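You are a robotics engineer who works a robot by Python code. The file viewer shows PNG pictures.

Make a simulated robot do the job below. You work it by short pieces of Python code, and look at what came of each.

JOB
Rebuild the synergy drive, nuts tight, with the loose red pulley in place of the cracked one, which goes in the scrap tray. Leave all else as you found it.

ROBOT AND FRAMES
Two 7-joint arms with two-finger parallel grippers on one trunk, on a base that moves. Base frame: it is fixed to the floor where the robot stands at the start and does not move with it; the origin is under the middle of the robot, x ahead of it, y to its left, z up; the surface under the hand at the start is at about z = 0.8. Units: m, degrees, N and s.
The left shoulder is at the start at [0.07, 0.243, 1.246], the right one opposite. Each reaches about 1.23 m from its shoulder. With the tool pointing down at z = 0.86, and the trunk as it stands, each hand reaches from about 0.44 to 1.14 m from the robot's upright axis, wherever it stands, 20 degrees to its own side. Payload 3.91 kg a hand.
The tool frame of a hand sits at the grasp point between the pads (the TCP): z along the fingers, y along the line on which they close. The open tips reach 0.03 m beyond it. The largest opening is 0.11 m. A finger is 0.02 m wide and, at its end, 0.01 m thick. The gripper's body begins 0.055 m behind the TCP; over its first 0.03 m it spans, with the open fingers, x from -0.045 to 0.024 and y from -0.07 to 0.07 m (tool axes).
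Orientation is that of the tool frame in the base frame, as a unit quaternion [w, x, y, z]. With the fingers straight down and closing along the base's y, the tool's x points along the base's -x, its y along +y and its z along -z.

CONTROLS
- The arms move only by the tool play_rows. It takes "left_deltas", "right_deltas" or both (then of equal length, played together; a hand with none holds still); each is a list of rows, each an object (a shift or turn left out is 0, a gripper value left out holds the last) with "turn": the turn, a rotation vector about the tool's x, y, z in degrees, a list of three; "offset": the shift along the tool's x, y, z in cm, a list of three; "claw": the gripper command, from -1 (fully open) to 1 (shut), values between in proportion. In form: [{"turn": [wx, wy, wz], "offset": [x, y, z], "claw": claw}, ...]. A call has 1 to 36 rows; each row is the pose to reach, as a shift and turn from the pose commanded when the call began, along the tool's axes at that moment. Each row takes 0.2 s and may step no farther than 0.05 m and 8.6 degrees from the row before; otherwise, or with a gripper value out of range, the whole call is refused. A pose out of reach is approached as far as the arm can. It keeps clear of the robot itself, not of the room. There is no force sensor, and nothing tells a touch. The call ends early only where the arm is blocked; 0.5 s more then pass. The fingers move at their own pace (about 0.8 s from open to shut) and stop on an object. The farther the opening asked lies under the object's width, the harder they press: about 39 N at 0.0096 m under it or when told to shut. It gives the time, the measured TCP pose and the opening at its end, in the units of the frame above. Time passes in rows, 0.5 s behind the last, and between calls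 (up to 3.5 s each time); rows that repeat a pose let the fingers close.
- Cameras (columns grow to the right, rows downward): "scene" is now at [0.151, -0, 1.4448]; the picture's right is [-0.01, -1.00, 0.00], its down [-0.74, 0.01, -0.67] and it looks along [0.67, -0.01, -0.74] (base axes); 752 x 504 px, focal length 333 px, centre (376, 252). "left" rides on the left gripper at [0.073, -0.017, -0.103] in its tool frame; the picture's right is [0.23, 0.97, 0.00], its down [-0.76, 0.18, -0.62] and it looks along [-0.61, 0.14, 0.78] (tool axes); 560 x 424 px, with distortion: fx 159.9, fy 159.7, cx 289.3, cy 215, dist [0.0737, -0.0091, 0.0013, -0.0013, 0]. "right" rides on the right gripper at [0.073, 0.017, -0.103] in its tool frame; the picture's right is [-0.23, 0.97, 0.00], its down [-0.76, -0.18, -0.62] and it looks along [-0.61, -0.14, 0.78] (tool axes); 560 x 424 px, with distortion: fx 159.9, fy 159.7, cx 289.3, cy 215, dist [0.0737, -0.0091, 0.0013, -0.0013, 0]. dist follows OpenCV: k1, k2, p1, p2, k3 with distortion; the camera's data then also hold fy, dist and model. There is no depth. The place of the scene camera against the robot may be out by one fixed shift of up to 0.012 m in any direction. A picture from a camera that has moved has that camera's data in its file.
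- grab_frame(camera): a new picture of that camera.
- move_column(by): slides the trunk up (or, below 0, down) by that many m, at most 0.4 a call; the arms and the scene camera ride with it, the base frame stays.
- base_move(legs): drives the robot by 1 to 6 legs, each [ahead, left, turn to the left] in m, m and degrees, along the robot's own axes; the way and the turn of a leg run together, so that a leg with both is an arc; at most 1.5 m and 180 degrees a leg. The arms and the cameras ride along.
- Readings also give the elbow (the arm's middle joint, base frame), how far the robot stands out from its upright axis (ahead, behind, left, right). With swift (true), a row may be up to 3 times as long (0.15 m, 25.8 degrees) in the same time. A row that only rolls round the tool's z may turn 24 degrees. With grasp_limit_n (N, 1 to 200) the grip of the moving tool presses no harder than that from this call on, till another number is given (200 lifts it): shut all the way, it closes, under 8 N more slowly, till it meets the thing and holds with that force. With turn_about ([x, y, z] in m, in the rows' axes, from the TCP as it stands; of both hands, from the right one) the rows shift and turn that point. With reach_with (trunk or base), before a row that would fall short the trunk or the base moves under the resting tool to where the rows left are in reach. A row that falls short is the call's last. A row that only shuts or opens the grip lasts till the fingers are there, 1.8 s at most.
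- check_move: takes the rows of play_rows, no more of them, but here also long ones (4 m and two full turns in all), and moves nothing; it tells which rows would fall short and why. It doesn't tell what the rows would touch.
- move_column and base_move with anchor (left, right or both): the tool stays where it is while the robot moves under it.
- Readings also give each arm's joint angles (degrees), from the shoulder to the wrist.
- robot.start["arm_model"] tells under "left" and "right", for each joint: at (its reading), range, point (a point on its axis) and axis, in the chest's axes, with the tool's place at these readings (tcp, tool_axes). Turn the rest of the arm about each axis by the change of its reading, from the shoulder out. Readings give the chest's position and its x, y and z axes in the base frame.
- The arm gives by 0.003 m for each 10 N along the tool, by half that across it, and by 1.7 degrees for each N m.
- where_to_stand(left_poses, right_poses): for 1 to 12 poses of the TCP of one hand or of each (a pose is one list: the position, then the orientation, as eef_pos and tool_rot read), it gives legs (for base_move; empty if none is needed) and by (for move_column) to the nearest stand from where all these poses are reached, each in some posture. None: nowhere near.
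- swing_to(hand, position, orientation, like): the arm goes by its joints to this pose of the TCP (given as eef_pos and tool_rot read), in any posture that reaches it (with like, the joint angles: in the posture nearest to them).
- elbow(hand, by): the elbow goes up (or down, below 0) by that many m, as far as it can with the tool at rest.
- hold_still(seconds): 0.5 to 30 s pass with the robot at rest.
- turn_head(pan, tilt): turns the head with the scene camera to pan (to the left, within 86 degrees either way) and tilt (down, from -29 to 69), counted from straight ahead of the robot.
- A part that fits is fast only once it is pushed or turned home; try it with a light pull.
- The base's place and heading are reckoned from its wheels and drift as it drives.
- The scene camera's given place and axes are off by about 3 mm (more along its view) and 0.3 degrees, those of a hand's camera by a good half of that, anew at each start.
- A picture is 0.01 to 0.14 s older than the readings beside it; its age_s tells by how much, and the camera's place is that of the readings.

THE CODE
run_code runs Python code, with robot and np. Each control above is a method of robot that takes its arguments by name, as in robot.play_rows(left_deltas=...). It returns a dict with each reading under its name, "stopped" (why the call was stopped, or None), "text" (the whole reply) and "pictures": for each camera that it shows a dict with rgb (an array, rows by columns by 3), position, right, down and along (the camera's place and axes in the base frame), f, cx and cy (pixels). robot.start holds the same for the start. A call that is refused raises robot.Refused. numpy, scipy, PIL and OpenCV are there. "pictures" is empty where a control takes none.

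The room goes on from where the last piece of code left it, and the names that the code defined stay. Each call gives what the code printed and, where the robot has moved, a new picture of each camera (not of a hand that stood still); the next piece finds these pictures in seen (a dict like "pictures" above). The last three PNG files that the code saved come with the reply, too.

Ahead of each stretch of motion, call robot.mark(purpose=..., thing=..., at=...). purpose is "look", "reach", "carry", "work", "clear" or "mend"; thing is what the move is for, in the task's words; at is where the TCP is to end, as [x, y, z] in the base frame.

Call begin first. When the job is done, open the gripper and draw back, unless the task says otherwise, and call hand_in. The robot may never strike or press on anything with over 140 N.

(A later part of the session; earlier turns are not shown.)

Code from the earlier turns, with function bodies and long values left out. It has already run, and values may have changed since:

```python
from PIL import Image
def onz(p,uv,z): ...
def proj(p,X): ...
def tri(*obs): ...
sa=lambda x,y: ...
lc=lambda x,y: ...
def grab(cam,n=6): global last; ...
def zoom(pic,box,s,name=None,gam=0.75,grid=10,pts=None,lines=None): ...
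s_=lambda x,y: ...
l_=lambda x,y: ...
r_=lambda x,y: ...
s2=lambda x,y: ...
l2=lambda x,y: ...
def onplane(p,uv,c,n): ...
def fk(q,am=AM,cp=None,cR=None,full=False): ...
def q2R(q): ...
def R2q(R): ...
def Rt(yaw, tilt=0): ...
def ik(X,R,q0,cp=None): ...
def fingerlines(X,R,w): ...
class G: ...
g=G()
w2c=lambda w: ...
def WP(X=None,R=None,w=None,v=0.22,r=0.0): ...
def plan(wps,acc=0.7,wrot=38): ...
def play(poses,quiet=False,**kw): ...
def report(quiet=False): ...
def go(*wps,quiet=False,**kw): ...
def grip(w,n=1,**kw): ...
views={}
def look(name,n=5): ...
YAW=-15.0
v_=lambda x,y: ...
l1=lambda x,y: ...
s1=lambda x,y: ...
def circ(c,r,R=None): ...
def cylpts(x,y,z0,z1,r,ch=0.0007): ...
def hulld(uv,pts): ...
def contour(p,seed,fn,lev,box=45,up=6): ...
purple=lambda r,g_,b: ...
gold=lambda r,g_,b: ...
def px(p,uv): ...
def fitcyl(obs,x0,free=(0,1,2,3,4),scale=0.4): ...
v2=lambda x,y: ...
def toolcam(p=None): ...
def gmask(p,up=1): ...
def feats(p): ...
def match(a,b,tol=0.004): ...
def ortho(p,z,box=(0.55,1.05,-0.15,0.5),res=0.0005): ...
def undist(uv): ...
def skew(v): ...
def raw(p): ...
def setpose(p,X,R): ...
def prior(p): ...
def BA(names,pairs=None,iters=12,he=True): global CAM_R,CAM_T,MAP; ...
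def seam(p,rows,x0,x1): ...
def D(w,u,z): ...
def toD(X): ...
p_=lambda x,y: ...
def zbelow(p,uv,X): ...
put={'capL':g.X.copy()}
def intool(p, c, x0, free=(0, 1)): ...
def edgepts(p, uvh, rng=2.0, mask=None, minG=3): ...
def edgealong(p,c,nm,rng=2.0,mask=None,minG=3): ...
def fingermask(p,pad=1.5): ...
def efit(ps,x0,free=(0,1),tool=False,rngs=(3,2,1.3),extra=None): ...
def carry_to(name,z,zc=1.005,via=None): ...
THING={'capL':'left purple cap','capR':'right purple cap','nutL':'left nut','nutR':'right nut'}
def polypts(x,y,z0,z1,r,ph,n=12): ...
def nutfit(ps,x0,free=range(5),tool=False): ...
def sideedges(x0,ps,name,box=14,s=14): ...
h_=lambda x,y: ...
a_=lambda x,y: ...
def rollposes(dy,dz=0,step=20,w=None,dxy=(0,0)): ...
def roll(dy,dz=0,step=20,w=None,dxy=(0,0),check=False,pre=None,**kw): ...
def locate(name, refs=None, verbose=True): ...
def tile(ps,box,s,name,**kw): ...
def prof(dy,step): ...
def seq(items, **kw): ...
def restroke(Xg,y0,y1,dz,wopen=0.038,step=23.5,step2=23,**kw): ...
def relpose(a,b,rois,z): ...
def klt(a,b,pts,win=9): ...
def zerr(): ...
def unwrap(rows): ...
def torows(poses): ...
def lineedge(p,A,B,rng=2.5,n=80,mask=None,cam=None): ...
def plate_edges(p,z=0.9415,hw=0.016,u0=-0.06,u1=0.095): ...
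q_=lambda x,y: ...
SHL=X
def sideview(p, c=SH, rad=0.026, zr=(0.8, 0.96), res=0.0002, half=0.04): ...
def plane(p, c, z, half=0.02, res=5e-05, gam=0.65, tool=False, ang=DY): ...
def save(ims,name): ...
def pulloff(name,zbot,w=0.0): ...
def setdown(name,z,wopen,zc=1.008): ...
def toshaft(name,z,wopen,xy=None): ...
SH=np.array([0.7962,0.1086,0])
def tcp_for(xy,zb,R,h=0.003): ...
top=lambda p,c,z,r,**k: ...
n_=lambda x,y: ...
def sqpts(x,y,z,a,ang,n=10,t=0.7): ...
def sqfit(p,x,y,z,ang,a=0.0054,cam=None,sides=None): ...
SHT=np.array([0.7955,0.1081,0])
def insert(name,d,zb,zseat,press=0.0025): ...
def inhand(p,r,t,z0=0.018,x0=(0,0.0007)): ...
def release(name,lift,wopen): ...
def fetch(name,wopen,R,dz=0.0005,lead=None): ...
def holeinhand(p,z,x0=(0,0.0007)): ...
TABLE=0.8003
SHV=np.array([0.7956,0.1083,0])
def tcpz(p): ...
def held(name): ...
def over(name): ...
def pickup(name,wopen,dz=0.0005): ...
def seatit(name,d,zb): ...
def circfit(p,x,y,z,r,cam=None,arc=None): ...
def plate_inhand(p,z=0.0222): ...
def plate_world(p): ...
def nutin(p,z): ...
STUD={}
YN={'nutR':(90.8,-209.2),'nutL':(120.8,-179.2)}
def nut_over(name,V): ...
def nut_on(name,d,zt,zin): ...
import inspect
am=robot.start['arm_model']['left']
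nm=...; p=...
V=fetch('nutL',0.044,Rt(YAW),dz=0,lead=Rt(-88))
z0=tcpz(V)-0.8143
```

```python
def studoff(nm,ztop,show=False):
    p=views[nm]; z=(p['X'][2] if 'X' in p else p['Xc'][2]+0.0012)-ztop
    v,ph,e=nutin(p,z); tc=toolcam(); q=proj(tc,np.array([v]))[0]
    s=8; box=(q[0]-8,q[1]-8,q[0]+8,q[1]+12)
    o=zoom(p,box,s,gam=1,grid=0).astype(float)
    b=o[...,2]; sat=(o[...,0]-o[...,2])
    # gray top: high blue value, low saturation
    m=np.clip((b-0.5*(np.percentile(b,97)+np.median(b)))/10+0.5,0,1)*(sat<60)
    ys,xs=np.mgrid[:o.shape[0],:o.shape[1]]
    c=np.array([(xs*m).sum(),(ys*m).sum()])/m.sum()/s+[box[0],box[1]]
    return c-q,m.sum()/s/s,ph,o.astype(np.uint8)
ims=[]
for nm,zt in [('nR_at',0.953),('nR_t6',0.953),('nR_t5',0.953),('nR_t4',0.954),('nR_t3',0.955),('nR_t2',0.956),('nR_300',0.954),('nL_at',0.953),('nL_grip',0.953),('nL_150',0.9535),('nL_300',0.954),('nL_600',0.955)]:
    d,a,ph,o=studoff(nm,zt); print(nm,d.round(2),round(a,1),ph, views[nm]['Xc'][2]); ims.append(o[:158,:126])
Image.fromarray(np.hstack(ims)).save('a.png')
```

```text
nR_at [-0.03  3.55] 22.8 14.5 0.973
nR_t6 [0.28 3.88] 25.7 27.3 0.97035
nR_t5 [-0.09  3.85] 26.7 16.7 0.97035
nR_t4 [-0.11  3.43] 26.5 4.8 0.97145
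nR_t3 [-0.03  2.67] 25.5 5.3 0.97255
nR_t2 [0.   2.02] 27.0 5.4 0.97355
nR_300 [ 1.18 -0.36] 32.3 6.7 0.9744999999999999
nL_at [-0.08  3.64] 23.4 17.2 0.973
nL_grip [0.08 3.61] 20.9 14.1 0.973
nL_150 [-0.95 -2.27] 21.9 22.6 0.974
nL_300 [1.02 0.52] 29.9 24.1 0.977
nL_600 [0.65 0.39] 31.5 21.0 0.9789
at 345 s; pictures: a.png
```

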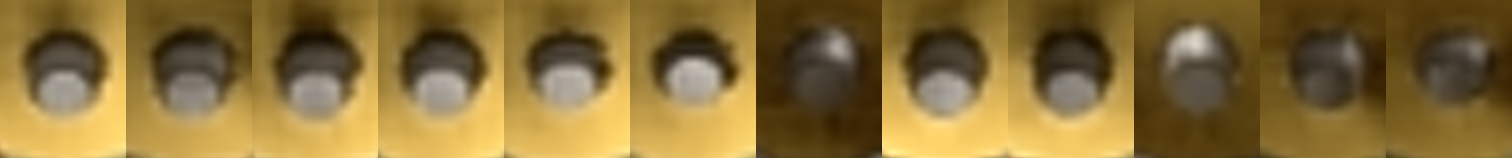

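```python
print(YN, STUD)
d,zt,zin=nut_over('nutL',V); print(d,zt,zin)
p=views['nutL_over']
zoom(p,(220,120,370,260),5,'a.png',pts=np.array([np.r_[STUD['nutL'][:2],0.958]]));
```

```text
{'nutR': (90.8, -209.2), 'nutL': (120.8, -179.2)} {'nutR': array([ 0.7588, -0.0381,  0.    ]), 'nutL': array([0.8116, 0.1713, 0.    ])}
t 346.3 cmd [0.7798 0.326  0.8315] err mm [-1.2 -0.7  2.3] rot [ 0.01  0.11 -0.06] w 0.0286 q [70.2, 58.4, -84.8, 87.6, 79.9, -77.5, 14.6]
nutL_grip2 cam in cmd tool [  72.7909  -16.4446 -106.5   ] in meas tool [  72.0468  -15.5266 -104.0532]
in hand [-0.7921  0.3207 19.2153] 21.0
t 351.5 cmd [0.8133 0.1716 0.994 ] err mm [-1.2  0.2  0.2] rot [-0.06 -0.1  -0.13] w 0.0285 q [78.1, 49.1, -78.2, 92.2, 82.0, -92.5, 162.7]
nutL_over cam in cmd tool [  71.5713  -15.7444 -104.5847] in meas tool [  72.5014  -16.9768 -104.2574]
nutL_over n 65 med 0.39 X [0.8128 0.1705 0.9949] X-cmd [-0.6 -1.1  0.9] rot [-0.14 -0.03 -0.01]
nut top [0.8119 0.1708 0.9757] off mm [-0.2852  0.5508] phase 21.0
[-0.0003  0.0006] 0.9756742697689158 0.019215337885147787
at 352 s; pictures: scene, left, a.png
```

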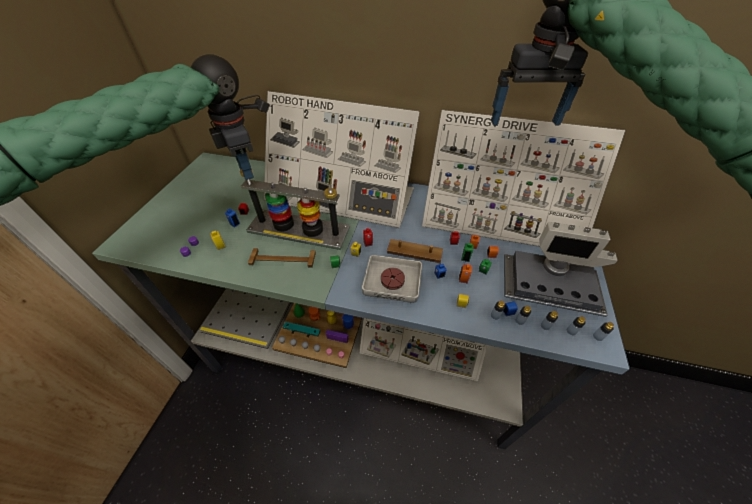

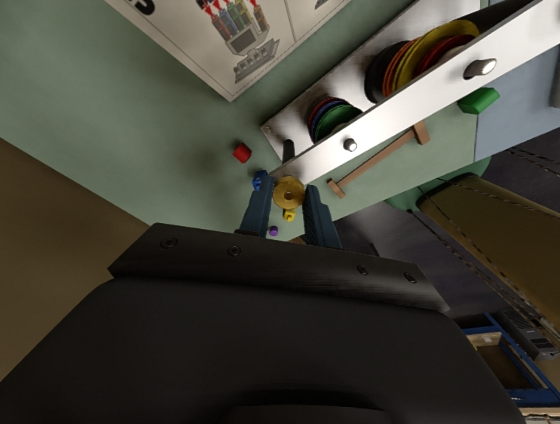

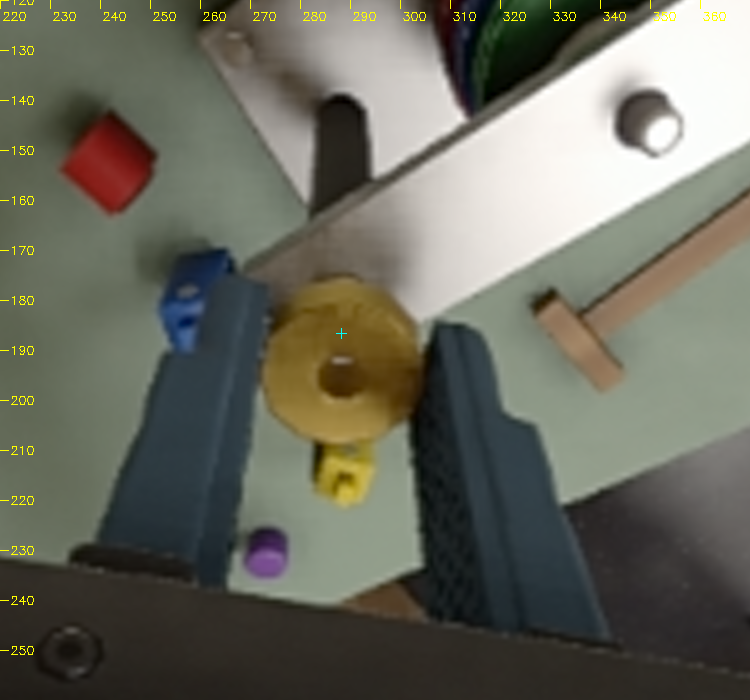

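```python
p=nut_on('nutL',d,zt,zin)
print(g.X, zerr())
zoom(p,(250,150,340,250),7,'a.png');
```

```text
t 352.4 cmd [0.813  0.1722 0.9838] err mm [-1.4 -0.8  0.9] rot [-0.06 -0.1  -0.13] w 0.0285 q [77.4, 49.1, -78.3, 92.2, 81.6, -92.0, 162.7]
z err 0.0007089318837679714
t 353.3 cmd [0.813  0.1722 0.9738] err mm [-1.5 -1.1  2.9] rot [-0.11 -0.2  -0.13] w 0.0285 q [76.9, 49.1, -78.3, 92.1, 81.1, -91.4, 162.6]
nutL_on cam in cmd tool [  72.8776  -15.2977 -107.7589] in meas tool [  73.0763  -17.546  -104.6121]
nutL_on n 75 med 0.21 X [0.8119 0.1711 0.9774] X-cmd [-1.1 -1.1  3.6] rot [-0.14 -0.09  0.03]
nut top 0.9581919815103039 (array([-0.0006,  0.0003,  0.0192]), np.float64(19.3), 0.185)
[0.813  0.1722 0.9738] 0.0031589318837679237
at 353 s; pictures: scene, left, a.png
```

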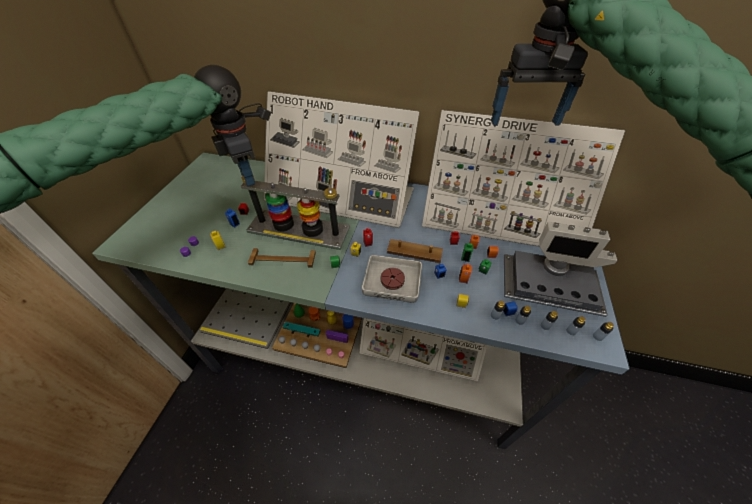

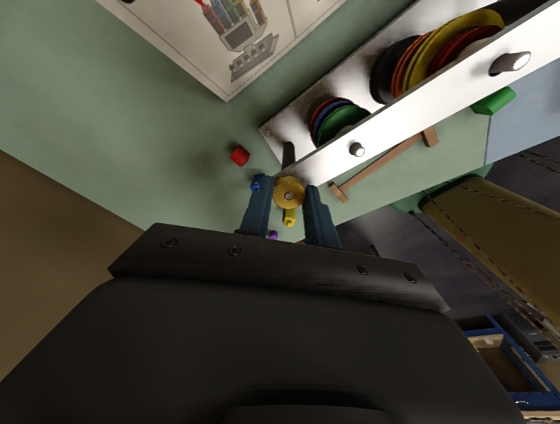

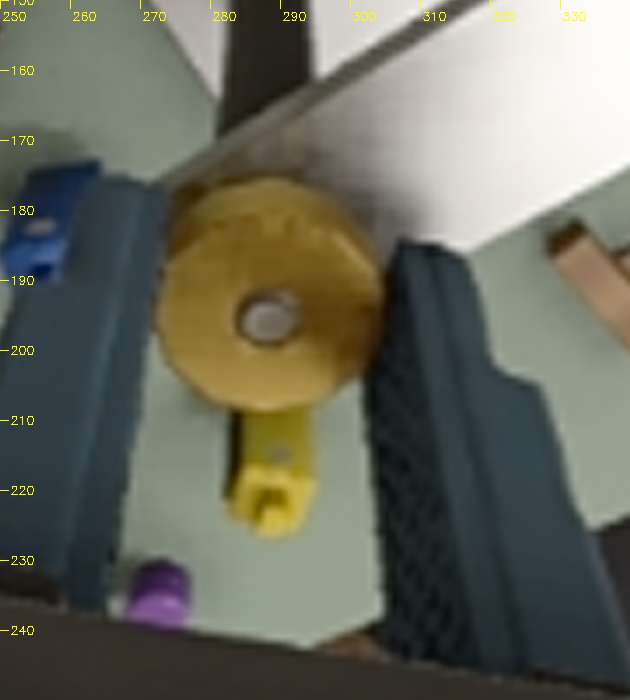

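```python
robot.mark(purpose='work',thing=THING['nutL'],at=list(g.X))
roll(-300,dz=-0.0003,step=22)
nm='nL_t1'; look(nm); p=locate(nm,refs=['nL_at','nL_grip','nL_300']); print('nut top',p['X'][2]-zin, nutin(p,zin), studoff(nm,p['X'][2]-zin)[:3])
go(WP(g.X+[0,0,0.0045],v=0.02))
nm='nL_t1p'; look(nm); p=locate(nm,refs=['nL_at','nL_grip','nL_300']); print('nut top',p['X'][2]-zin, nutin(p,zin), studoff(nm,p['X'][2]-zin)[:3], zerr())
tile(['nutL_on','nL_t1','nL_t1p'],(250,150,340,250),5,'a.png')
```

```text
t 356.8 cmd [0.813  0.1722 0.9735] err mm [-1.4  0.5  2.9] rot [ 0.23  0.   -0.11] w 0.0284 q [83.5, 49.5, -87.9, 92.0, 85.2, -87.0, -136.8]
nL_t1 cam in cmd tool [  72.9957  -16.6166 -106.6589] in meas tool [  74.4023  -16.6235 -103.7326]
nL_t1 n 19 med 0.34 X [0.812  0.1722 0.9762] X-cmd [-1.   0.   2.7] rot [ 0.16  0.01 -0.02]
nut top 0.9570293795709568 (array([-0.0002,  0.0005,  0.0192]), np.float64(17.6), 0.167) (array([0.0119, 1.1563]), np.float64(23.389843749999997), np.float64(17.6))
t 357.5 cmd [0.813  0.1722 0.978 ] err mm [-1.3  0.5 -1.6] rot [ 0.11  0.12 -0.11] w 0.0284 q [83.5, 49.5, -87.9, 92.1, 85.2, -87.1, -136.7]
nL_t1p cam in cmd tool [  73.197   -16.7138 -102.0589] in meas tool [  74.2948  -16.5159 -103.8149]
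nL_t1p n 17 med 0.26 X [0.8119 0.172  0.9764] X-cmd [-1.1 -0.1 -1.6] rot [ 0.09  0.1  -0.07]
nut top 0.9571959730593309 (array([-0.0002,  0.0005,  0.0192]), np.float64(17.4), 0.195) (array([0.1042, 1.2519]), np.float64(23.538281249999997), np.float64(17.4)) -0.0016410681162319918
at 358 s; pictures: scene, left, a.png
```

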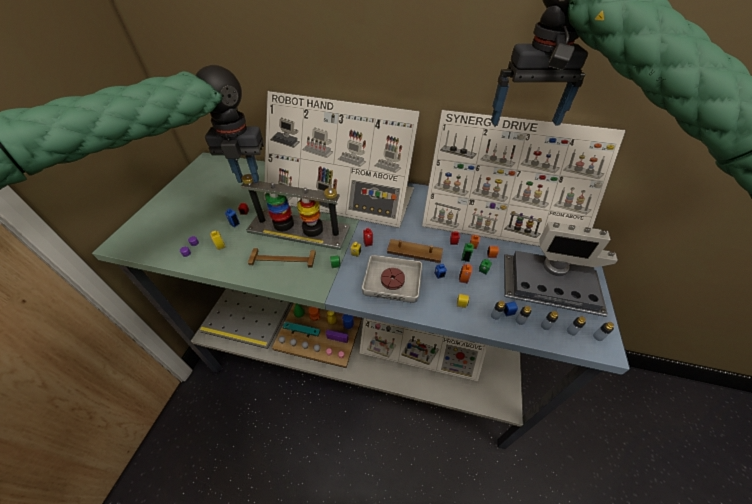

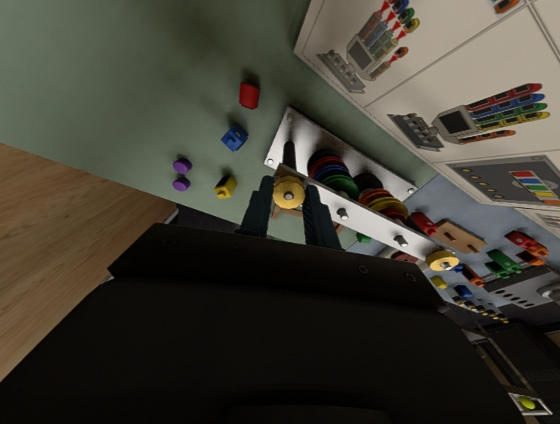

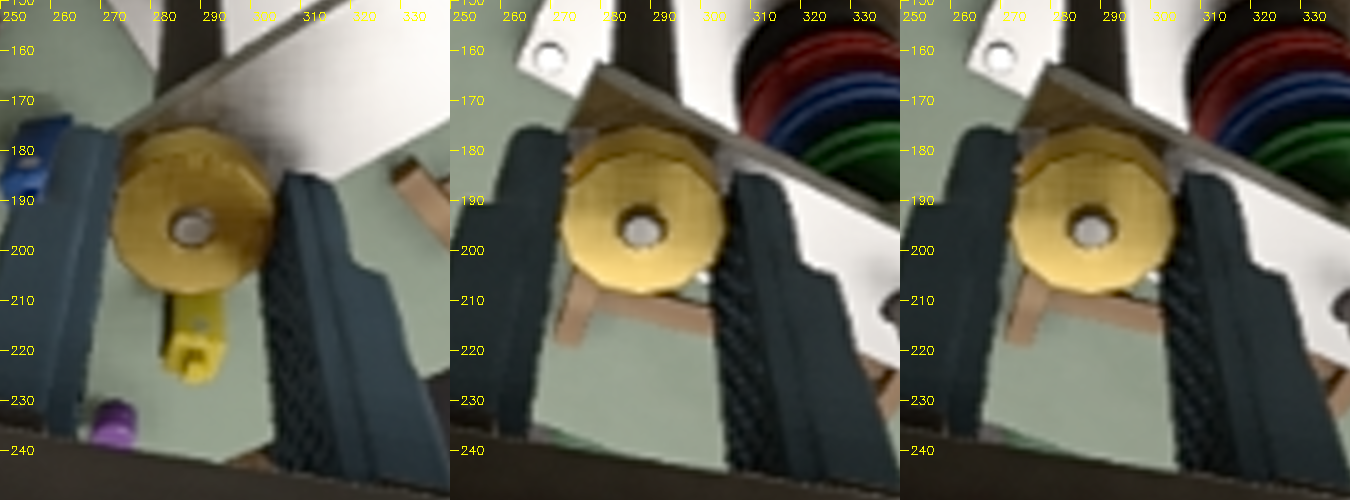

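```python
robot.mark(purpose='work',thing=THING['nutL'],at=[0.8129,0.1718,0.9715])
for k,z in enumerate([0.9746,0.9736,0.9725]):
    restroke(np.array([0.8129,0.1718,z]),120.8,-179.2,-0.00105)
    nm='nL_t%d'%(k+2); look(nm); p=locate(nm,refs=['nL_at','nL_grip','nL_300']); print('zerr',zerr(), studoff(nm,p['X'][2]-0.0185)[:3])
tile(['nL_t2','nL_t3','nL_t4','nL_at'],(255,150,335,250),4,'a.png')
```

```text
t 365.7 cmd [0.8129 0.1718 0.9736] err mm [-0.5  0.1  1.1] rot [ 0.   -0.11 -0.23] w 0.0271 q [82.3, 49.5, -86.9, 92.0, 84.5, -86.9, -137.1]
nL_t2 cam in cmd tool [  71.7374  -16.5    -104.85  ] in meas tool [  72.3776  -16.6781 -103.5556]
nL_t2 n 17 med 0.32 X [0.8125 0.1723 0.9743] X-cmd [-0.4  0.5  0.8] rot [-0.04 -0.1  -0.23]
zerr 0.0011499999999999844 (array([0.069 , 2.0617]), np.float64(23.1390625), np.float64(23.2))
t 373.1 cmd [0.8129 0.1718 0.9726] err mm [-2.4 -0.2  1.1] rot [-0.11 -0.   -0.11] w 0.0284 q [83.3, 49.5, -88.0, 92.0, 85.3, -86.5, -136.9]
nL_t3 cam in cmd tool [  71.7332  -16.2    -103.85  ] in meas tool [  74.1022  -16.3066 -102.7337]
nL_t3 n 16 med 0.43 X [0.8122 0.1725 0.9731] X-cmd [-0.7  0.7  0.5] rot [-0.19 -0.01 -0.02]
zerr 0.0009000000000000119 (array([-0.1373,  2.7363]), np.float64(23.192968750000002), np.float64(24.2))
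t 381.1 cmd [0.8129 0.1718 0.9715] err mm [-1.9 -0.5  1.4] rot [0.   0.   0.12] w 0.029 q [83.2, 49.5, -87.9, 92.0, 85.2, -86.6, -136.6]
nL_t4 cam in cmd tool [  71.2639  -18.4068 -104.25  ] in meas tool [  73.209   -18.7311 -102.8   ]
nL_t4 n 18 med 0.24 X [0.812  0.1723 0.9724] X-cmd [-0.9  0.5  1. ] rot [-0.09  0.02  0.16]
zerr 0.0012249999999999206 (array([-0.1084,  3.2822]), np.float64(25.949999999999996), np.float64(22.8))
at 381 s; pictures: scene, left, a.png
```

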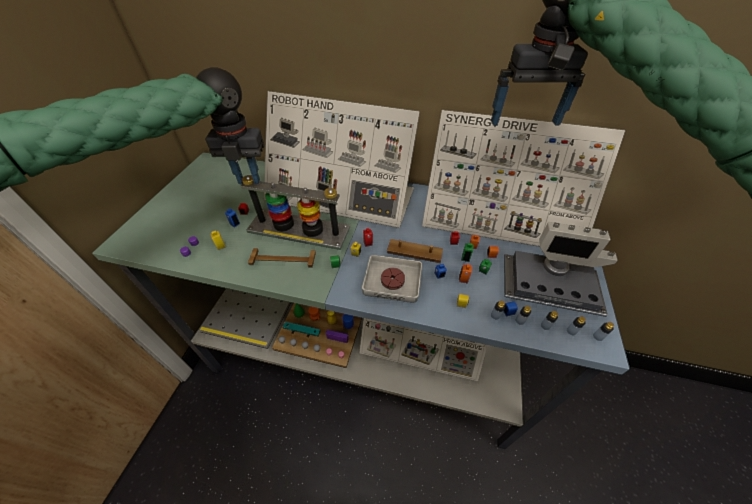

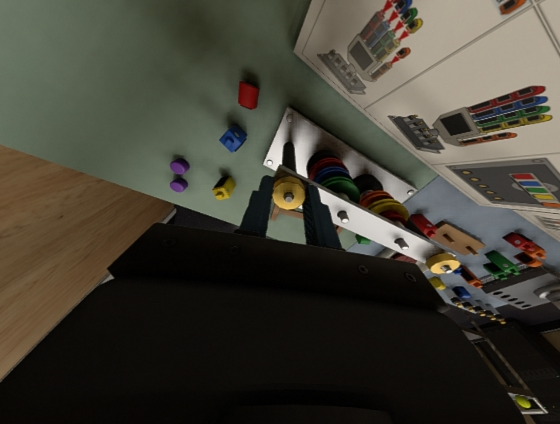

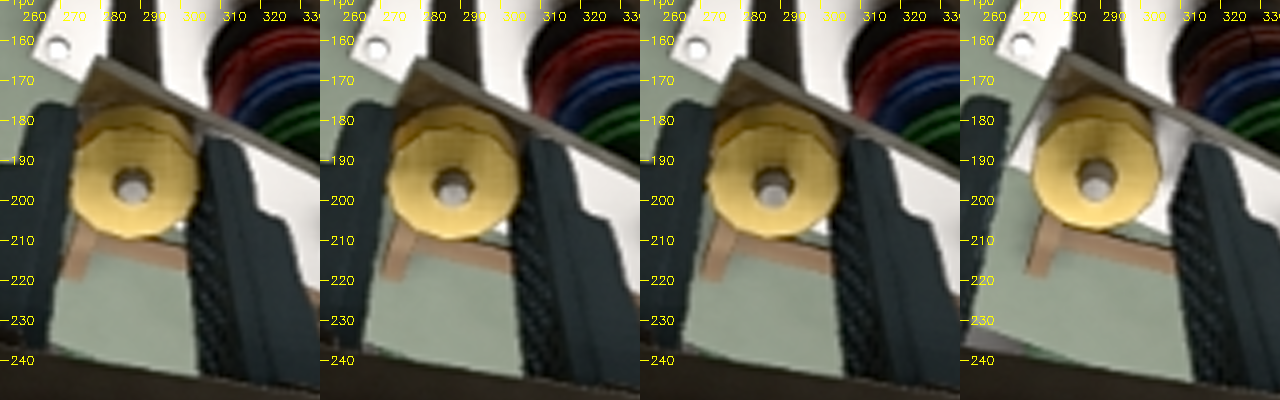

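```python
robot.mark(purpose='work',thing=THING['nutL'],at=[0.8129,0.1718,0.9705])
restroke(np.array([0.8129,0.1718,0.9714]),120.8,-179.2,-0.0009)
nm='nL_t5'; look(nm); p=locate(nm,refs=['nL_at','nL_grip','nL_300']); print('zerr',zerr(), studoff(nm,0.953)[:3])
roll(-20,step=7)
nm='nL_t6'; look(nm); p=locate(nm,refs=['nL_at','nL_grip','nL_300']); print('zerr',zerr(), studoff(nm,0.953)[:3])
tile(['nL_t4','nL_t5','nL_t6','nL_at'],(255,150,335,250),4,'a.png')
```

```text
t 388.8 cmd [0.8129 0.1718 0.9705] err mm [-1.7  0.   0.9] rot [0.23 0.12 0.8 ] w 0.0291 q [83.1, 49.4, -88.1, 92.0, 84.8, -86.6, -135.9]
nL_t5 cam in cmd tool [  72.7582  -17.9859 -105.3   ] in meas tool [  74.4998  -17.336  -104.476 ]
nL_t5 n 19 med 0.58 X [0.8126 0.1733 0.9712] X-cmd [-0.3  1.5  0.7] rot [0.25 0.1  0.78]
zerr 0.0010750000000000481 (array([-0.4579,  3.5721]), np.float64(23.4375), np.float64(0.6))
t 389.9 cmd [0.8129 0.1718 0.9705] err mm [-1.5  0.   0.6] rot [0.15 0.21 0.2 ] w 0.0271 q [82.8, 49.4, -87.8, 91.9, 84.8, -86.8, -156.5]
nL_t6 cam in cmd tool [  72.1253  -15.163  -105.    ] in meas tool [  73.1489  -15.5368 -104.6935]
nL_t6 n 23 med 0.26 X [0.8123 0.1721 0.9713] X-cmd [-0.6  0.3  0.8] rot [0.14 0.14 0.32]
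zerr 0.0007749999999999702 (array([-0.0471,  3.8138]), np.float64(23.3359375), np.float64(8.5))
at 390 s; pictures: scene, left, a.png
```

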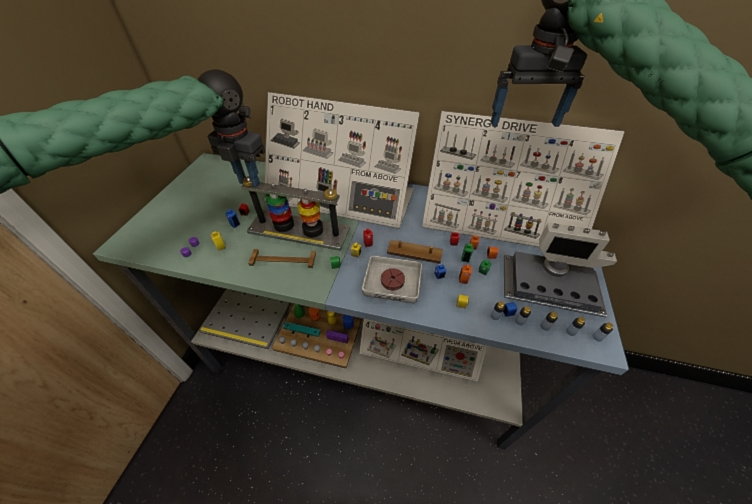

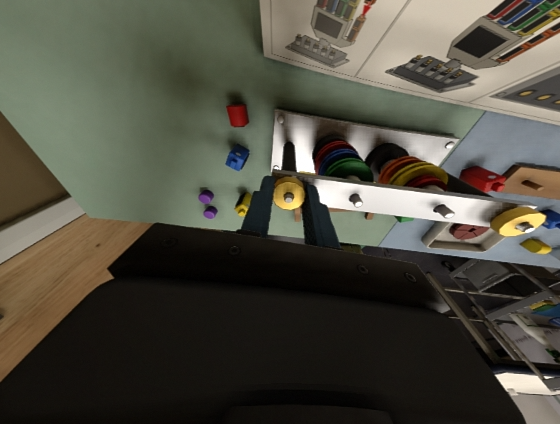

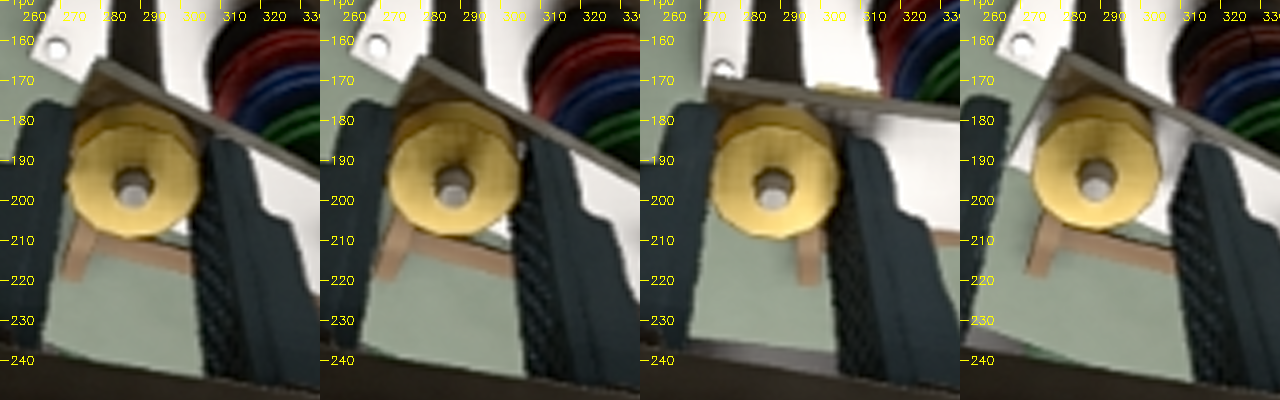

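```python
robot.mark(purpose='clear',thing=THING['nutL'],at=[0.8129,0.1718,1.005])
grip(0.04)
# straight from the left nut to the parked right-shaft cap
name='capR'; tgt=put[name]+Rt(YAW)@[0,0.0015,0]; cur=toD(tgt); print(cur,toD(g.X))
robot.mark(purpose='reach',thing=THING[name],at=list(tgt))
go(WP(g.X*[1,1,0]+[0,0,1.005],v=0.16,r=0.015),WP(D(cur[0]*0.6,0.235,1.005),Rt(-110),0.04,r=0.06),WP(tgt+[0,0,0.07],Rt(YAW),r=0.03),WP(tgt+[0,0,0.022],v=0.18),WP(tgt,v=0.055)); g.yaw=YAW
V=look('capR_at2')
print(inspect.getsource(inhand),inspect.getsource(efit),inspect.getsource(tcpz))
tile(['capR_at2','capR_put','capR_grip'],(240,140,340,250),5,'a.png')
```

```text
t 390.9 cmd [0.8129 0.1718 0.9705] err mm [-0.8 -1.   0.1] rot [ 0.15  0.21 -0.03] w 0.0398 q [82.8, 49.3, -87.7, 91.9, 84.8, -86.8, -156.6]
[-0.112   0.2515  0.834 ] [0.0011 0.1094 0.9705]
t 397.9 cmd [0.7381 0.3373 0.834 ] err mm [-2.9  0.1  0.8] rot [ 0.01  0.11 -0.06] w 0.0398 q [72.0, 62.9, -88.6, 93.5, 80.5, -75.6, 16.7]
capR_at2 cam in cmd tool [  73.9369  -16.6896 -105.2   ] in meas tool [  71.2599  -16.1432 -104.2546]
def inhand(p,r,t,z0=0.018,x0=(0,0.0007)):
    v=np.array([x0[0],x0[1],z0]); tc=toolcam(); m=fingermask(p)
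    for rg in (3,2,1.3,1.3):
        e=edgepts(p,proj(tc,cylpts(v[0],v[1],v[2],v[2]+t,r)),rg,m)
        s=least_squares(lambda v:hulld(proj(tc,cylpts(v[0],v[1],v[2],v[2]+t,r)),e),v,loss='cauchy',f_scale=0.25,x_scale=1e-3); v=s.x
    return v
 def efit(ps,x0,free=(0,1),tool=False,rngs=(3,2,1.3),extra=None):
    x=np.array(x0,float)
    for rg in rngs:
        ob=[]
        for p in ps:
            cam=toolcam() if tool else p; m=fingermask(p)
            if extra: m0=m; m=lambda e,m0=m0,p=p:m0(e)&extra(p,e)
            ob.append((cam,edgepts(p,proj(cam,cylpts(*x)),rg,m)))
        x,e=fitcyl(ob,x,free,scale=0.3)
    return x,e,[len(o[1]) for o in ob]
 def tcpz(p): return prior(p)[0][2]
at 398 s; pictures: scene, left, a.png
```

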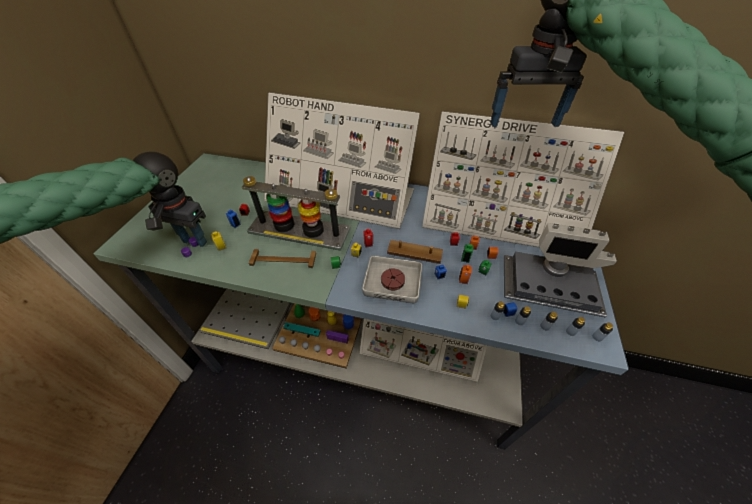

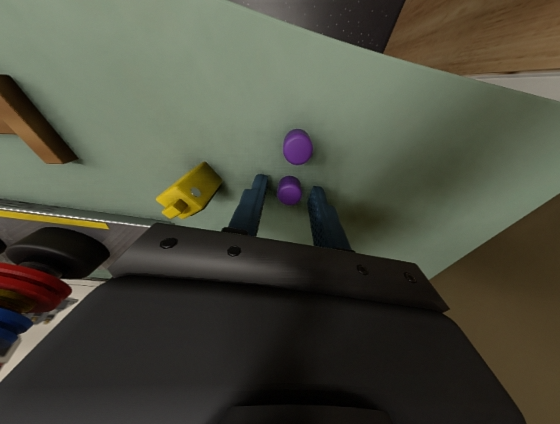

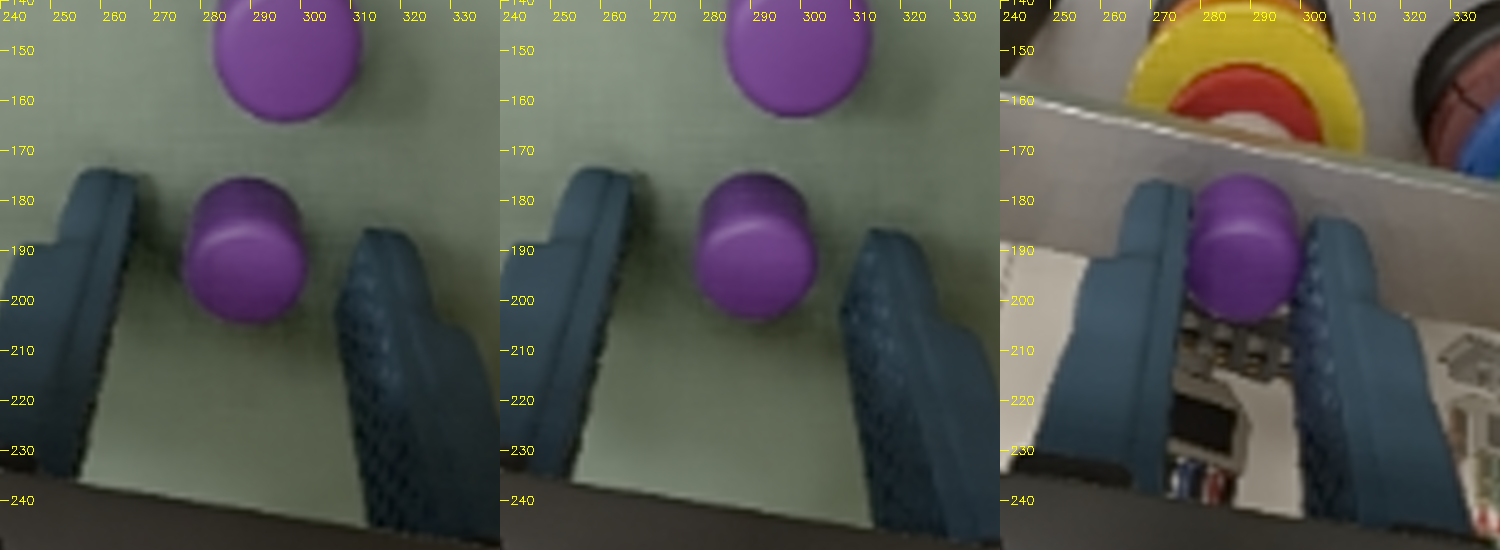

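```python
def capin(p,z):
    x,e,n=efit([p],[0,0.0005,z,z+0.0176,0.0105],free=(0,1),tool=True); return x[:3],e,n
z0=tcpz(V)-(TABLE+0.0176); print(z0,capin(V,z0), inhand(V,0.0105,0.0176,z0))
for nm in ['capR_grip','capR_up','capL_grip','capL_up','capR_at','capL_at']:
    if nm in views:
        p=views[nm]; v=inhand(p,0.0105,0.0176,0.0192); print(nm,p['Xc'],p.get('X'),v,capin(p,0.0192), (p['X']+p['R']@capin(p,0.0192)[0]) if 'X' in p else None)
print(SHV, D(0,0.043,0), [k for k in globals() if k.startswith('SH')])
```

```text
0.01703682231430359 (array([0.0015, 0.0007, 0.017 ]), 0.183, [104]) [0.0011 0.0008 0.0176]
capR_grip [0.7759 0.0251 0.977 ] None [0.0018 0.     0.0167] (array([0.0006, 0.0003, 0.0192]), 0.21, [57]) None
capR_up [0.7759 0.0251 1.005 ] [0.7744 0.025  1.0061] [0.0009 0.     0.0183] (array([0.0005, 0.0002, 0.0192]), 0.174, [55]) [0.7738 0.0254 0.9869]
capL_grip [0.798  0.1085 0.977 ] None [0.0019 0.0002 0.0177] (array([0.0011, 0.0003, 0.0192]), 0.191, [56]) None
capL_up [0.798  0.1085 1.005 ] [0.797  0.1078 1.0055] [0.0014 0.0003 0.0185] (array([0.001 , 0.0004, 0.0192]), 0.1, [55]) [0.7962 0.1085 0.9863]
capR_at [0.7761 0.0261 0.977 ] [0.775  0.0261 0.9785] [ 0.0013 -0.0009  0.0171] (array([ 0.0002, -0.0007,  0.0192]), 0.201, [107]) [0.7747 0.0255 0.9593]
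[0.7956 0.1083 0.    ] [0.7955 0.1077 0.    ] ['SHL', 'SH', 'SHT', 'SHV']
at 398 s; pictures: none, as the robot has not moved
```

```python
print(SH,SHT,SHL)
CS={'capR':np.array([0.7743,0.0253,0]),'capL':np.array([0.7958,0.1084,0])}
def cap_over(name,V):
    z0=tcpz(V)-(TABLE+0.0176)
    grip(0.0); V2_=look(name+'_grip2'); z=(z0+tcpz(V2_)-(TABLE+0.0176))/2; v,e,n=capin(V2_,z); print('in hand',v*1000,e,n)
    R=Rt(YAW); tgt=CS[name]+[0,0,0.956+0.0176]-R@v-np.array([-0.0011,-0.0005,0.0012])
    robot.mark(purpose='carry',thing=THING[name],at=list(tgt-[0,0,0.014]))
    cur=toD(g.X)
    go(WP(g.X+[0,0,0.045],v=0.15),WP(D(cur[0]*0.7,0.2,1.016),r=0.07),WP(tgt+[0,0,0.02],R,v=0.2,r=0.014),WP(tgt,v=0.045))
    look(name+'_over'); p=locate(name+'_over',refs=['capL_up','capR_up','v2','v3','capR_at'])
    v,e,n=capin(p,z); c=p['X']+p['R']@v; d=(CS[name]-c)[:2]; print('cap top',c,'off mm',d*1000,v,e,n)
    return d,c[2],z
d,zt,zin=cap_over('capR',V)
p=views['capR_over']
zoom(p,(220,120,370,260),5,'a.png',pts=np.array([CS['capR']+[0,0,0.951],CS['capL']+[0,0,0.951]]));
```

```text
[0.7962 0.1086 0.    ] [0.7955 0.1081 0.    ] [0.7961 0.1087 0.9518]
t 398.7 cmd [0.7381 0.3373 0.834 ] err mm [-2.9  0.   0.8] rot [-0.1   0.13 -0.06] w 0.0208 q [72.0, 62.9, -88.6, 93.4, 80.6, -75.6, 16.7]
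capR_grip2 cam in cmd tool [  73.8404  -16.6637 -105.2   ] in meas tool [  71.162   -16.2276 -104.2415]
in hand [ 1.6056  0.4117 17.031 ] 0.098 [57]
t 402.8 cmd [0.7768 0.025  0.9894] err mm [-0.3 -0.2  1.2] rot [ 0.01  0.11 -0.06] w 0.0208 q [82.0, 41.2, -85.2, 98.0, 83.6, -90.1, 41.5]
capR_over cam in cmd tool [  72.7135  -16.2605 -105.169 ] in meas tool [  72.6184  -16.0947 -103.8519]
capR_over n 223 med 0.25 X [0.776  0.0246 0.9907] X-cmd [-0.9 -0.4  1.3] rot [0.06 0.15 0.04]
cap top [0.7745 0.0252 0.9737] off mm [-0.2224  0.1166] [0.0015 0.0002 0.017 ] 0.213 [52]
at 403 s; pictures: scene, left, a.png
```

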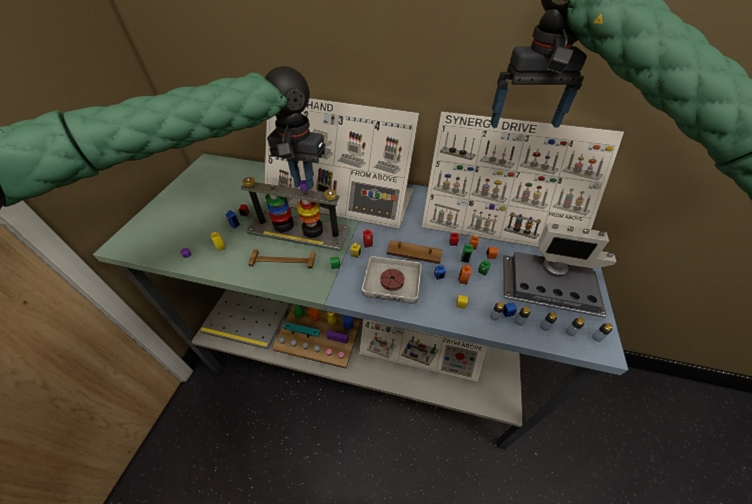

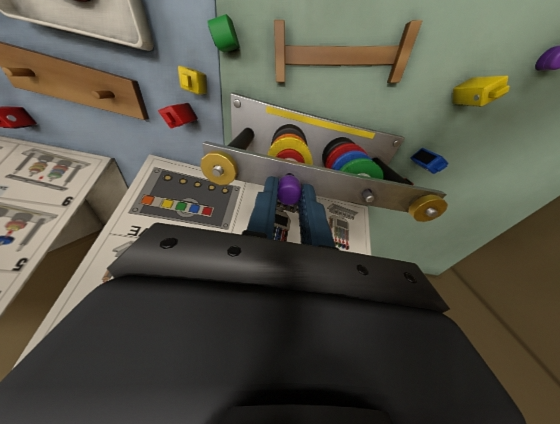

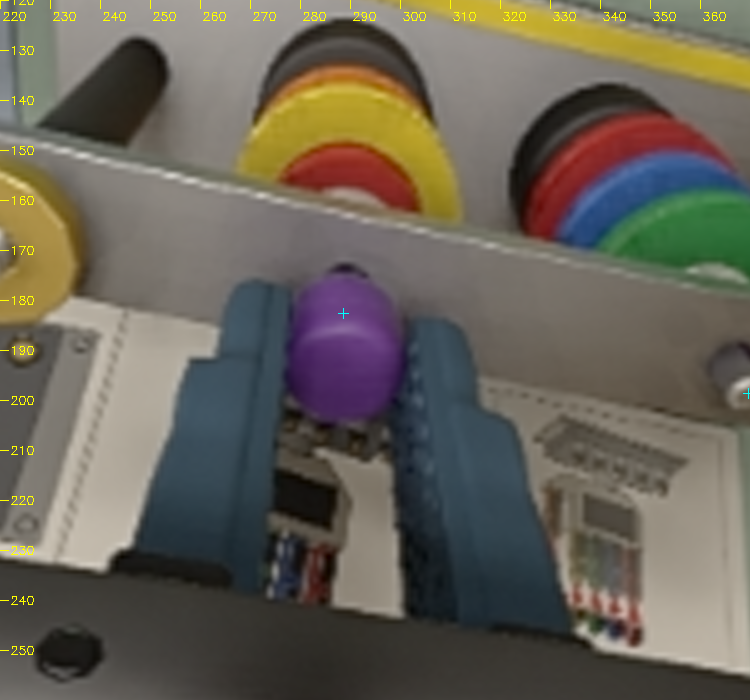

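```python
CREF=['capL_up','capR_up','v2','v3','capR_at']
def capstate(nm,zin):
    look(nm); p=locate(nm,refs=CREF); v,e,n=capin(p,zin); w=inhand(p,0.0105,0.0176,zin)
    print('  cap top',p['X']+p['R']@v,'in hand',v*1000,'free fit',w*1000,'zerr',round(zerr()*1000,1)); return p
X=g.X+[d[0],d[1],0]; Xs=X-[0,0,zt-0.9595]; print('neutral seat cmd',Xs)
go(WP(X-[0,0,zt-0.9645],v=0.02))
e=zerr(); print('z err',e); assert e<0.0042
robot.mark(purpose='work',thing=THING['capR'],at=list(Xs))
go(WP(Xs-[0,0,0.006],v=0.02))
p=capstate('capR_press',zin)
tile(['capR_press','capR_grip'],(240,140,340,250),6,'a.png')
```

```text
neutral seat cmd [0.7766 0.0251 0.9753]
t 403.7 cmd [0.7766 0.0251 0.9803] err mm [-0.6 -0.1  0.9] rot [ 0.01  0.11 -0.06] w 0.0208 q [81.4, 41.1, -85.4, 97.9, 83.1, -89.6, 41.5]
z err 0.0011541776661813108
t 404.5 cmd [0.7766 0.0251 0.9693] err mm [-1.  -0.4  8.3] rot [ 0.    0.   -0.06] w 0.0208 q [81.0, 41.0, -85.4, 97.7, 82.7, -89.3, 41.4]
capR_press cam in cmd tool [  73.5759  -16.8193 -112.0292] in meas tool [  72.676   -16.2419 -103.7   ]
capR_press n 198 med 0.29 X [0.7756 0.0247 0.9775] X-cmd [-1.  -0.4  8.2] rot [0.06 0.05 0.08]
  cap top [0.7742 0.0254 0.9604] in hand [ 1.5615  0.2813 17.031 ] free fit [ 2.3021  0.1537 15.548 ] zerr 8.3
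at 405 s; pictures: scene, left, a.png
```

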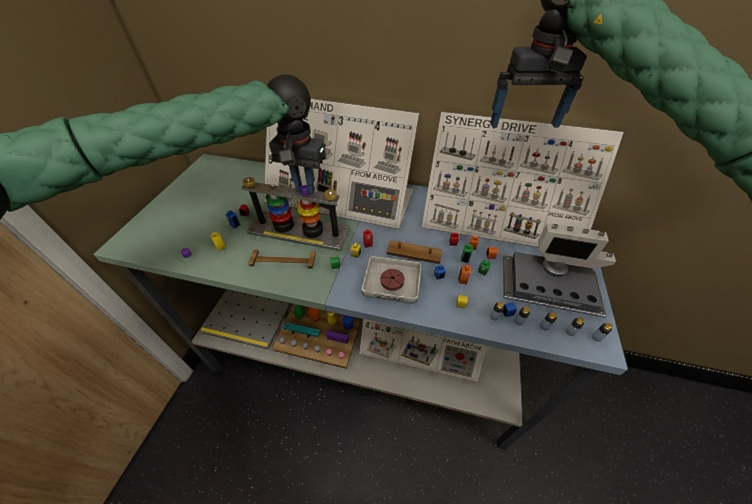

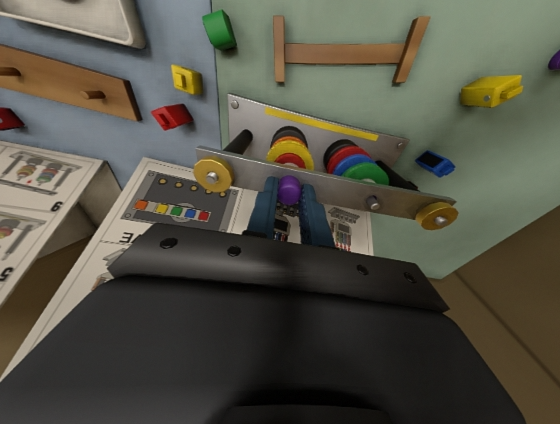

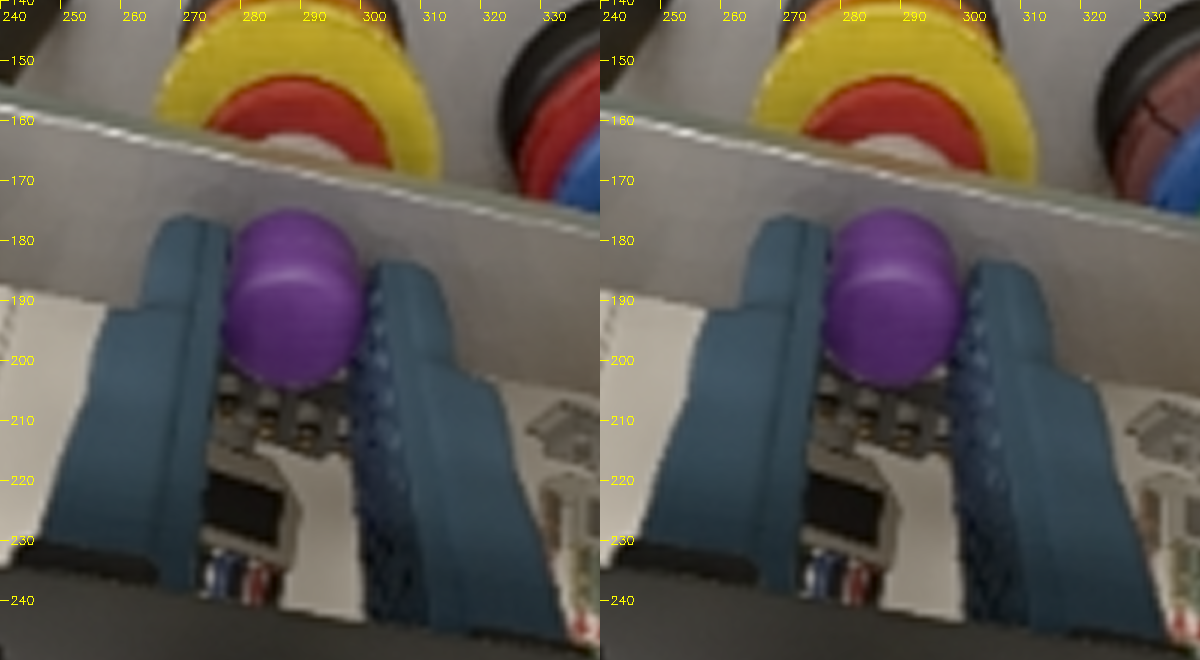

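```python
go(WP(g.X*[1,1,0]+[0,0,0.9780],v=0.025))
p=capstate('capR_pull',zin)
q=locate('capR_grip',refs=CREF)
for nm in ['capR_grip','capR_at','capR_press','capR_pull']:
    p=views[nm]; v,e,n=capin(p,p['X'][2]-0.9595); print(nm,p['X']+p['R']@v)
```

```text
t 405.4 cmd [0.7766 0.0251 0.978 ] err mm [-1.  -0.4 -0.4] rot [-0.11  0.01 -0.06] w 0.0208 q [81.0, 41.2, -85.2, 98.0, 82.7, -89.4, 41.5]
capR_pull cam in cmd tool [  73.5051  -16.6968 -103.4   ] in meas tool [  72.5782  -16.3253 -103.7869]
capR_pull n 225 med 0.25 X [0.7756 0.0248 0.9773] X-cmd [-1.  -0.4 -0.7] rot [-0.02  0.16  0.03]
  cap top [0.7742 0.0254 0.9603] in hand [ 1.5168  0.2644 17.031 ] free fit [ 2.4704  0.0927 15.1655] zerr -0.4
capR_grip n 260 med 0.23 X [0.7751 0.025  0.979 ] X-cmd [-0.8 -0.1  2. ] rot [ 0.19  0.27 -0.11]
capR_grip [0.7746 0.0256 0.9595]
capR_at [0.7746 0.0255 0.9595]
capR_press [0.7746 0.0254 0.9595]
capR_pull [0.7746 0.0254 0.9595]
at 405 s; pictures: scene
```

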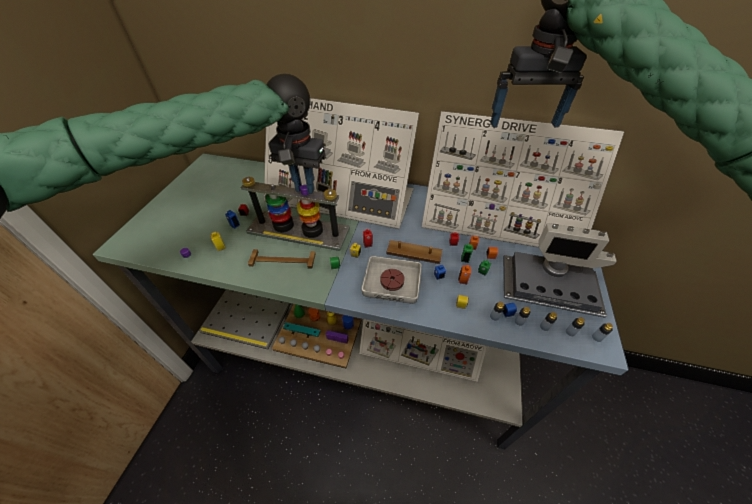

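```python
robot.mark(purpose='clear',thing=THING['capR'],at=[g.X[0],g.X[1],1.005])
grip(0.04)
name='capL'; tgt=put[name]+[0,0,-0.0005]; cur=toD(tgt); print(cur)
robot.mark(purpose='reach',thing=THING[name],at=list(tgt))
go(WP(g.X*[1,1,0]+[0,0,1.01],v=0.16,r=0.015),WP(D(cur[0]*0.7,0.2,1.005),r=0.07),WP(tgt+[0,0,0.07],r=0.03),WP(tgt+[0,0,0.022],v=0.18),WP(tgt,v=0.055))
V=look('capL_at2'); z0=tcpz(V)-(TABLE+0.0176); print(z0,capin(V,z0))
zoom(V,(220,120,370,260),5,'a.png');
```

```text
t 406.1 cmd [0.7766 0.0251 0.978 ] err mm [-0.2  0.3  2. ] rot [-0.1   0.13 -0.06] w 0.0398 q [81.0, 41.2, -85.2, 97.9, 82.8, -89.5, 41.4]
[-0.15    0.25    0.8345]
t 409.9 cmd [0.7009 0.3452 0.8345] err mm [-1.4  0.8  0.4] rot [-0.33  0.16  0.07] w 0.0398 q [71.5, 66.6, -89.1, 98.3, 80.0, -74.8, 17.9]
capL_at2 cam in cmd tool [  74.2454  -17.3653 -105.2   ] in meas tool [  72.8124  -18.3776 -104.6005]
0.017240293660574557 (array([ 0.0015, -0.0002,  0.0172]), 0.185, [105])
at 410 s; pictures: scene, left, a.png
```

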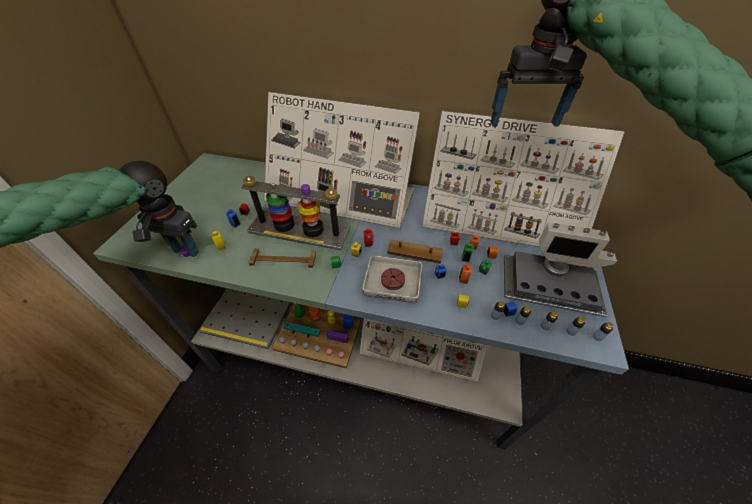

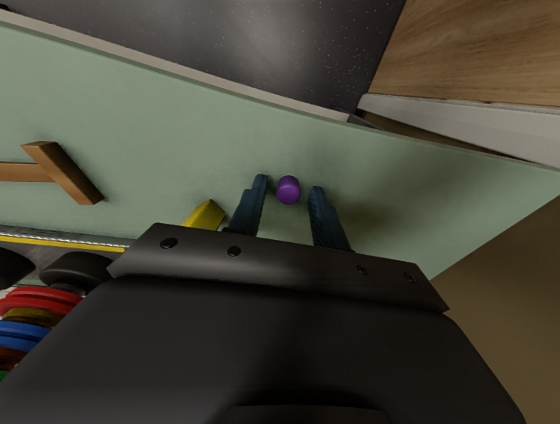

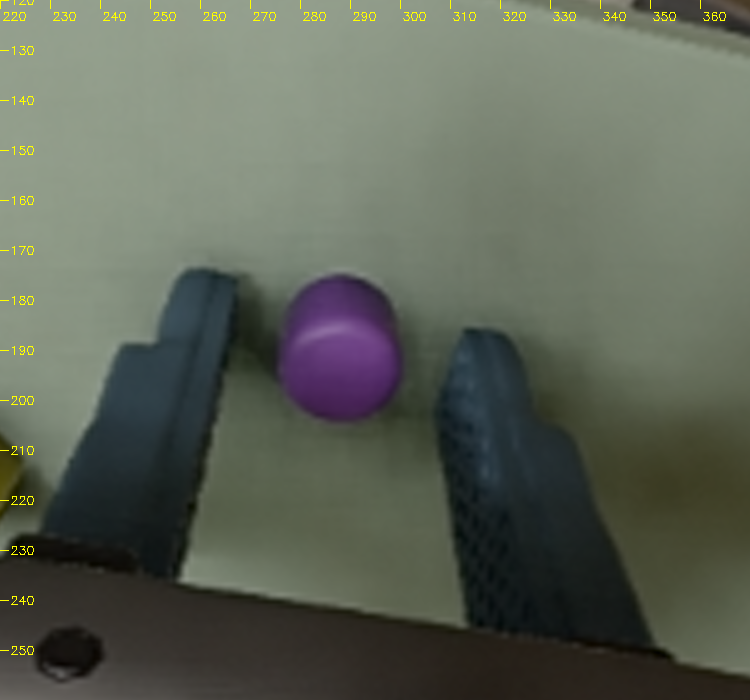

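```python
for nm in ['capL_grip','capL_at']:
    if nm in views:
        p=locate(nm,refs=CREF) ; v,e,n=capin(p,p['X'][2]-0.9595); print(nm,p['X']+p['R']@v)
d,zt,zin=cap_over('capL',V)
p=views['capL_over']
zoom(p,(220,120,370,260),5,'a.png',pts=np.array([CS['capL']+[0,0,0.939]]));
```

```text
capL_grip n 267 med 0.25 X [0.7967 0.1082 0.9779] X-cmd [-1.3 -0.3  0.9] rot [ 0.14  0.08 -0.09]
capL_grip [0.7953 0.1089 0.9595]
t 410.7 cmd [0.7009 0.3452 0.8345] err mm [-1.4  0.6  0.5] rot [-0.44  0.17  0.07] w 0.0209 q [71.5, 66.6, -89.0, 98.3, 80.1, -74.9, 17.9]
capL_grip2 cam in cmd tool [  74.123  -17.436 -105.3  ] in meas tool [  72.7143  -18.4627 -104.5838]
in hand [ 1.7615  0.3994 17.2847] 0.097 [57]
t 414.5 cmd [0.7985 0.1081 0.9897] err mm [-0.9 -0.5  0.6] rot [-0.33  0.16  0.07] w 0.0209 q [82.1, 46.2, -84.9, 95.2, 84.3, -89.5, 33.7]
capL_over cam in cmd tool [  73.0348  -17.9735 -104.3153] in meas tool [  72.431   -17.8555 -103.5041]
capL_over n 265 med 0.24 X [0.7969 0.1074 0.9902] X-cmd [-1.6 -0.7  0.5] rot [-0.14  0.15  0.02]
cap top [0.7953 0.108  0.9729] off mm [0.5151 0.3963] [0.0017 0.0003 0.0173] 0.168 [56]
at 415 s; pictures: scene, left, a.png
```

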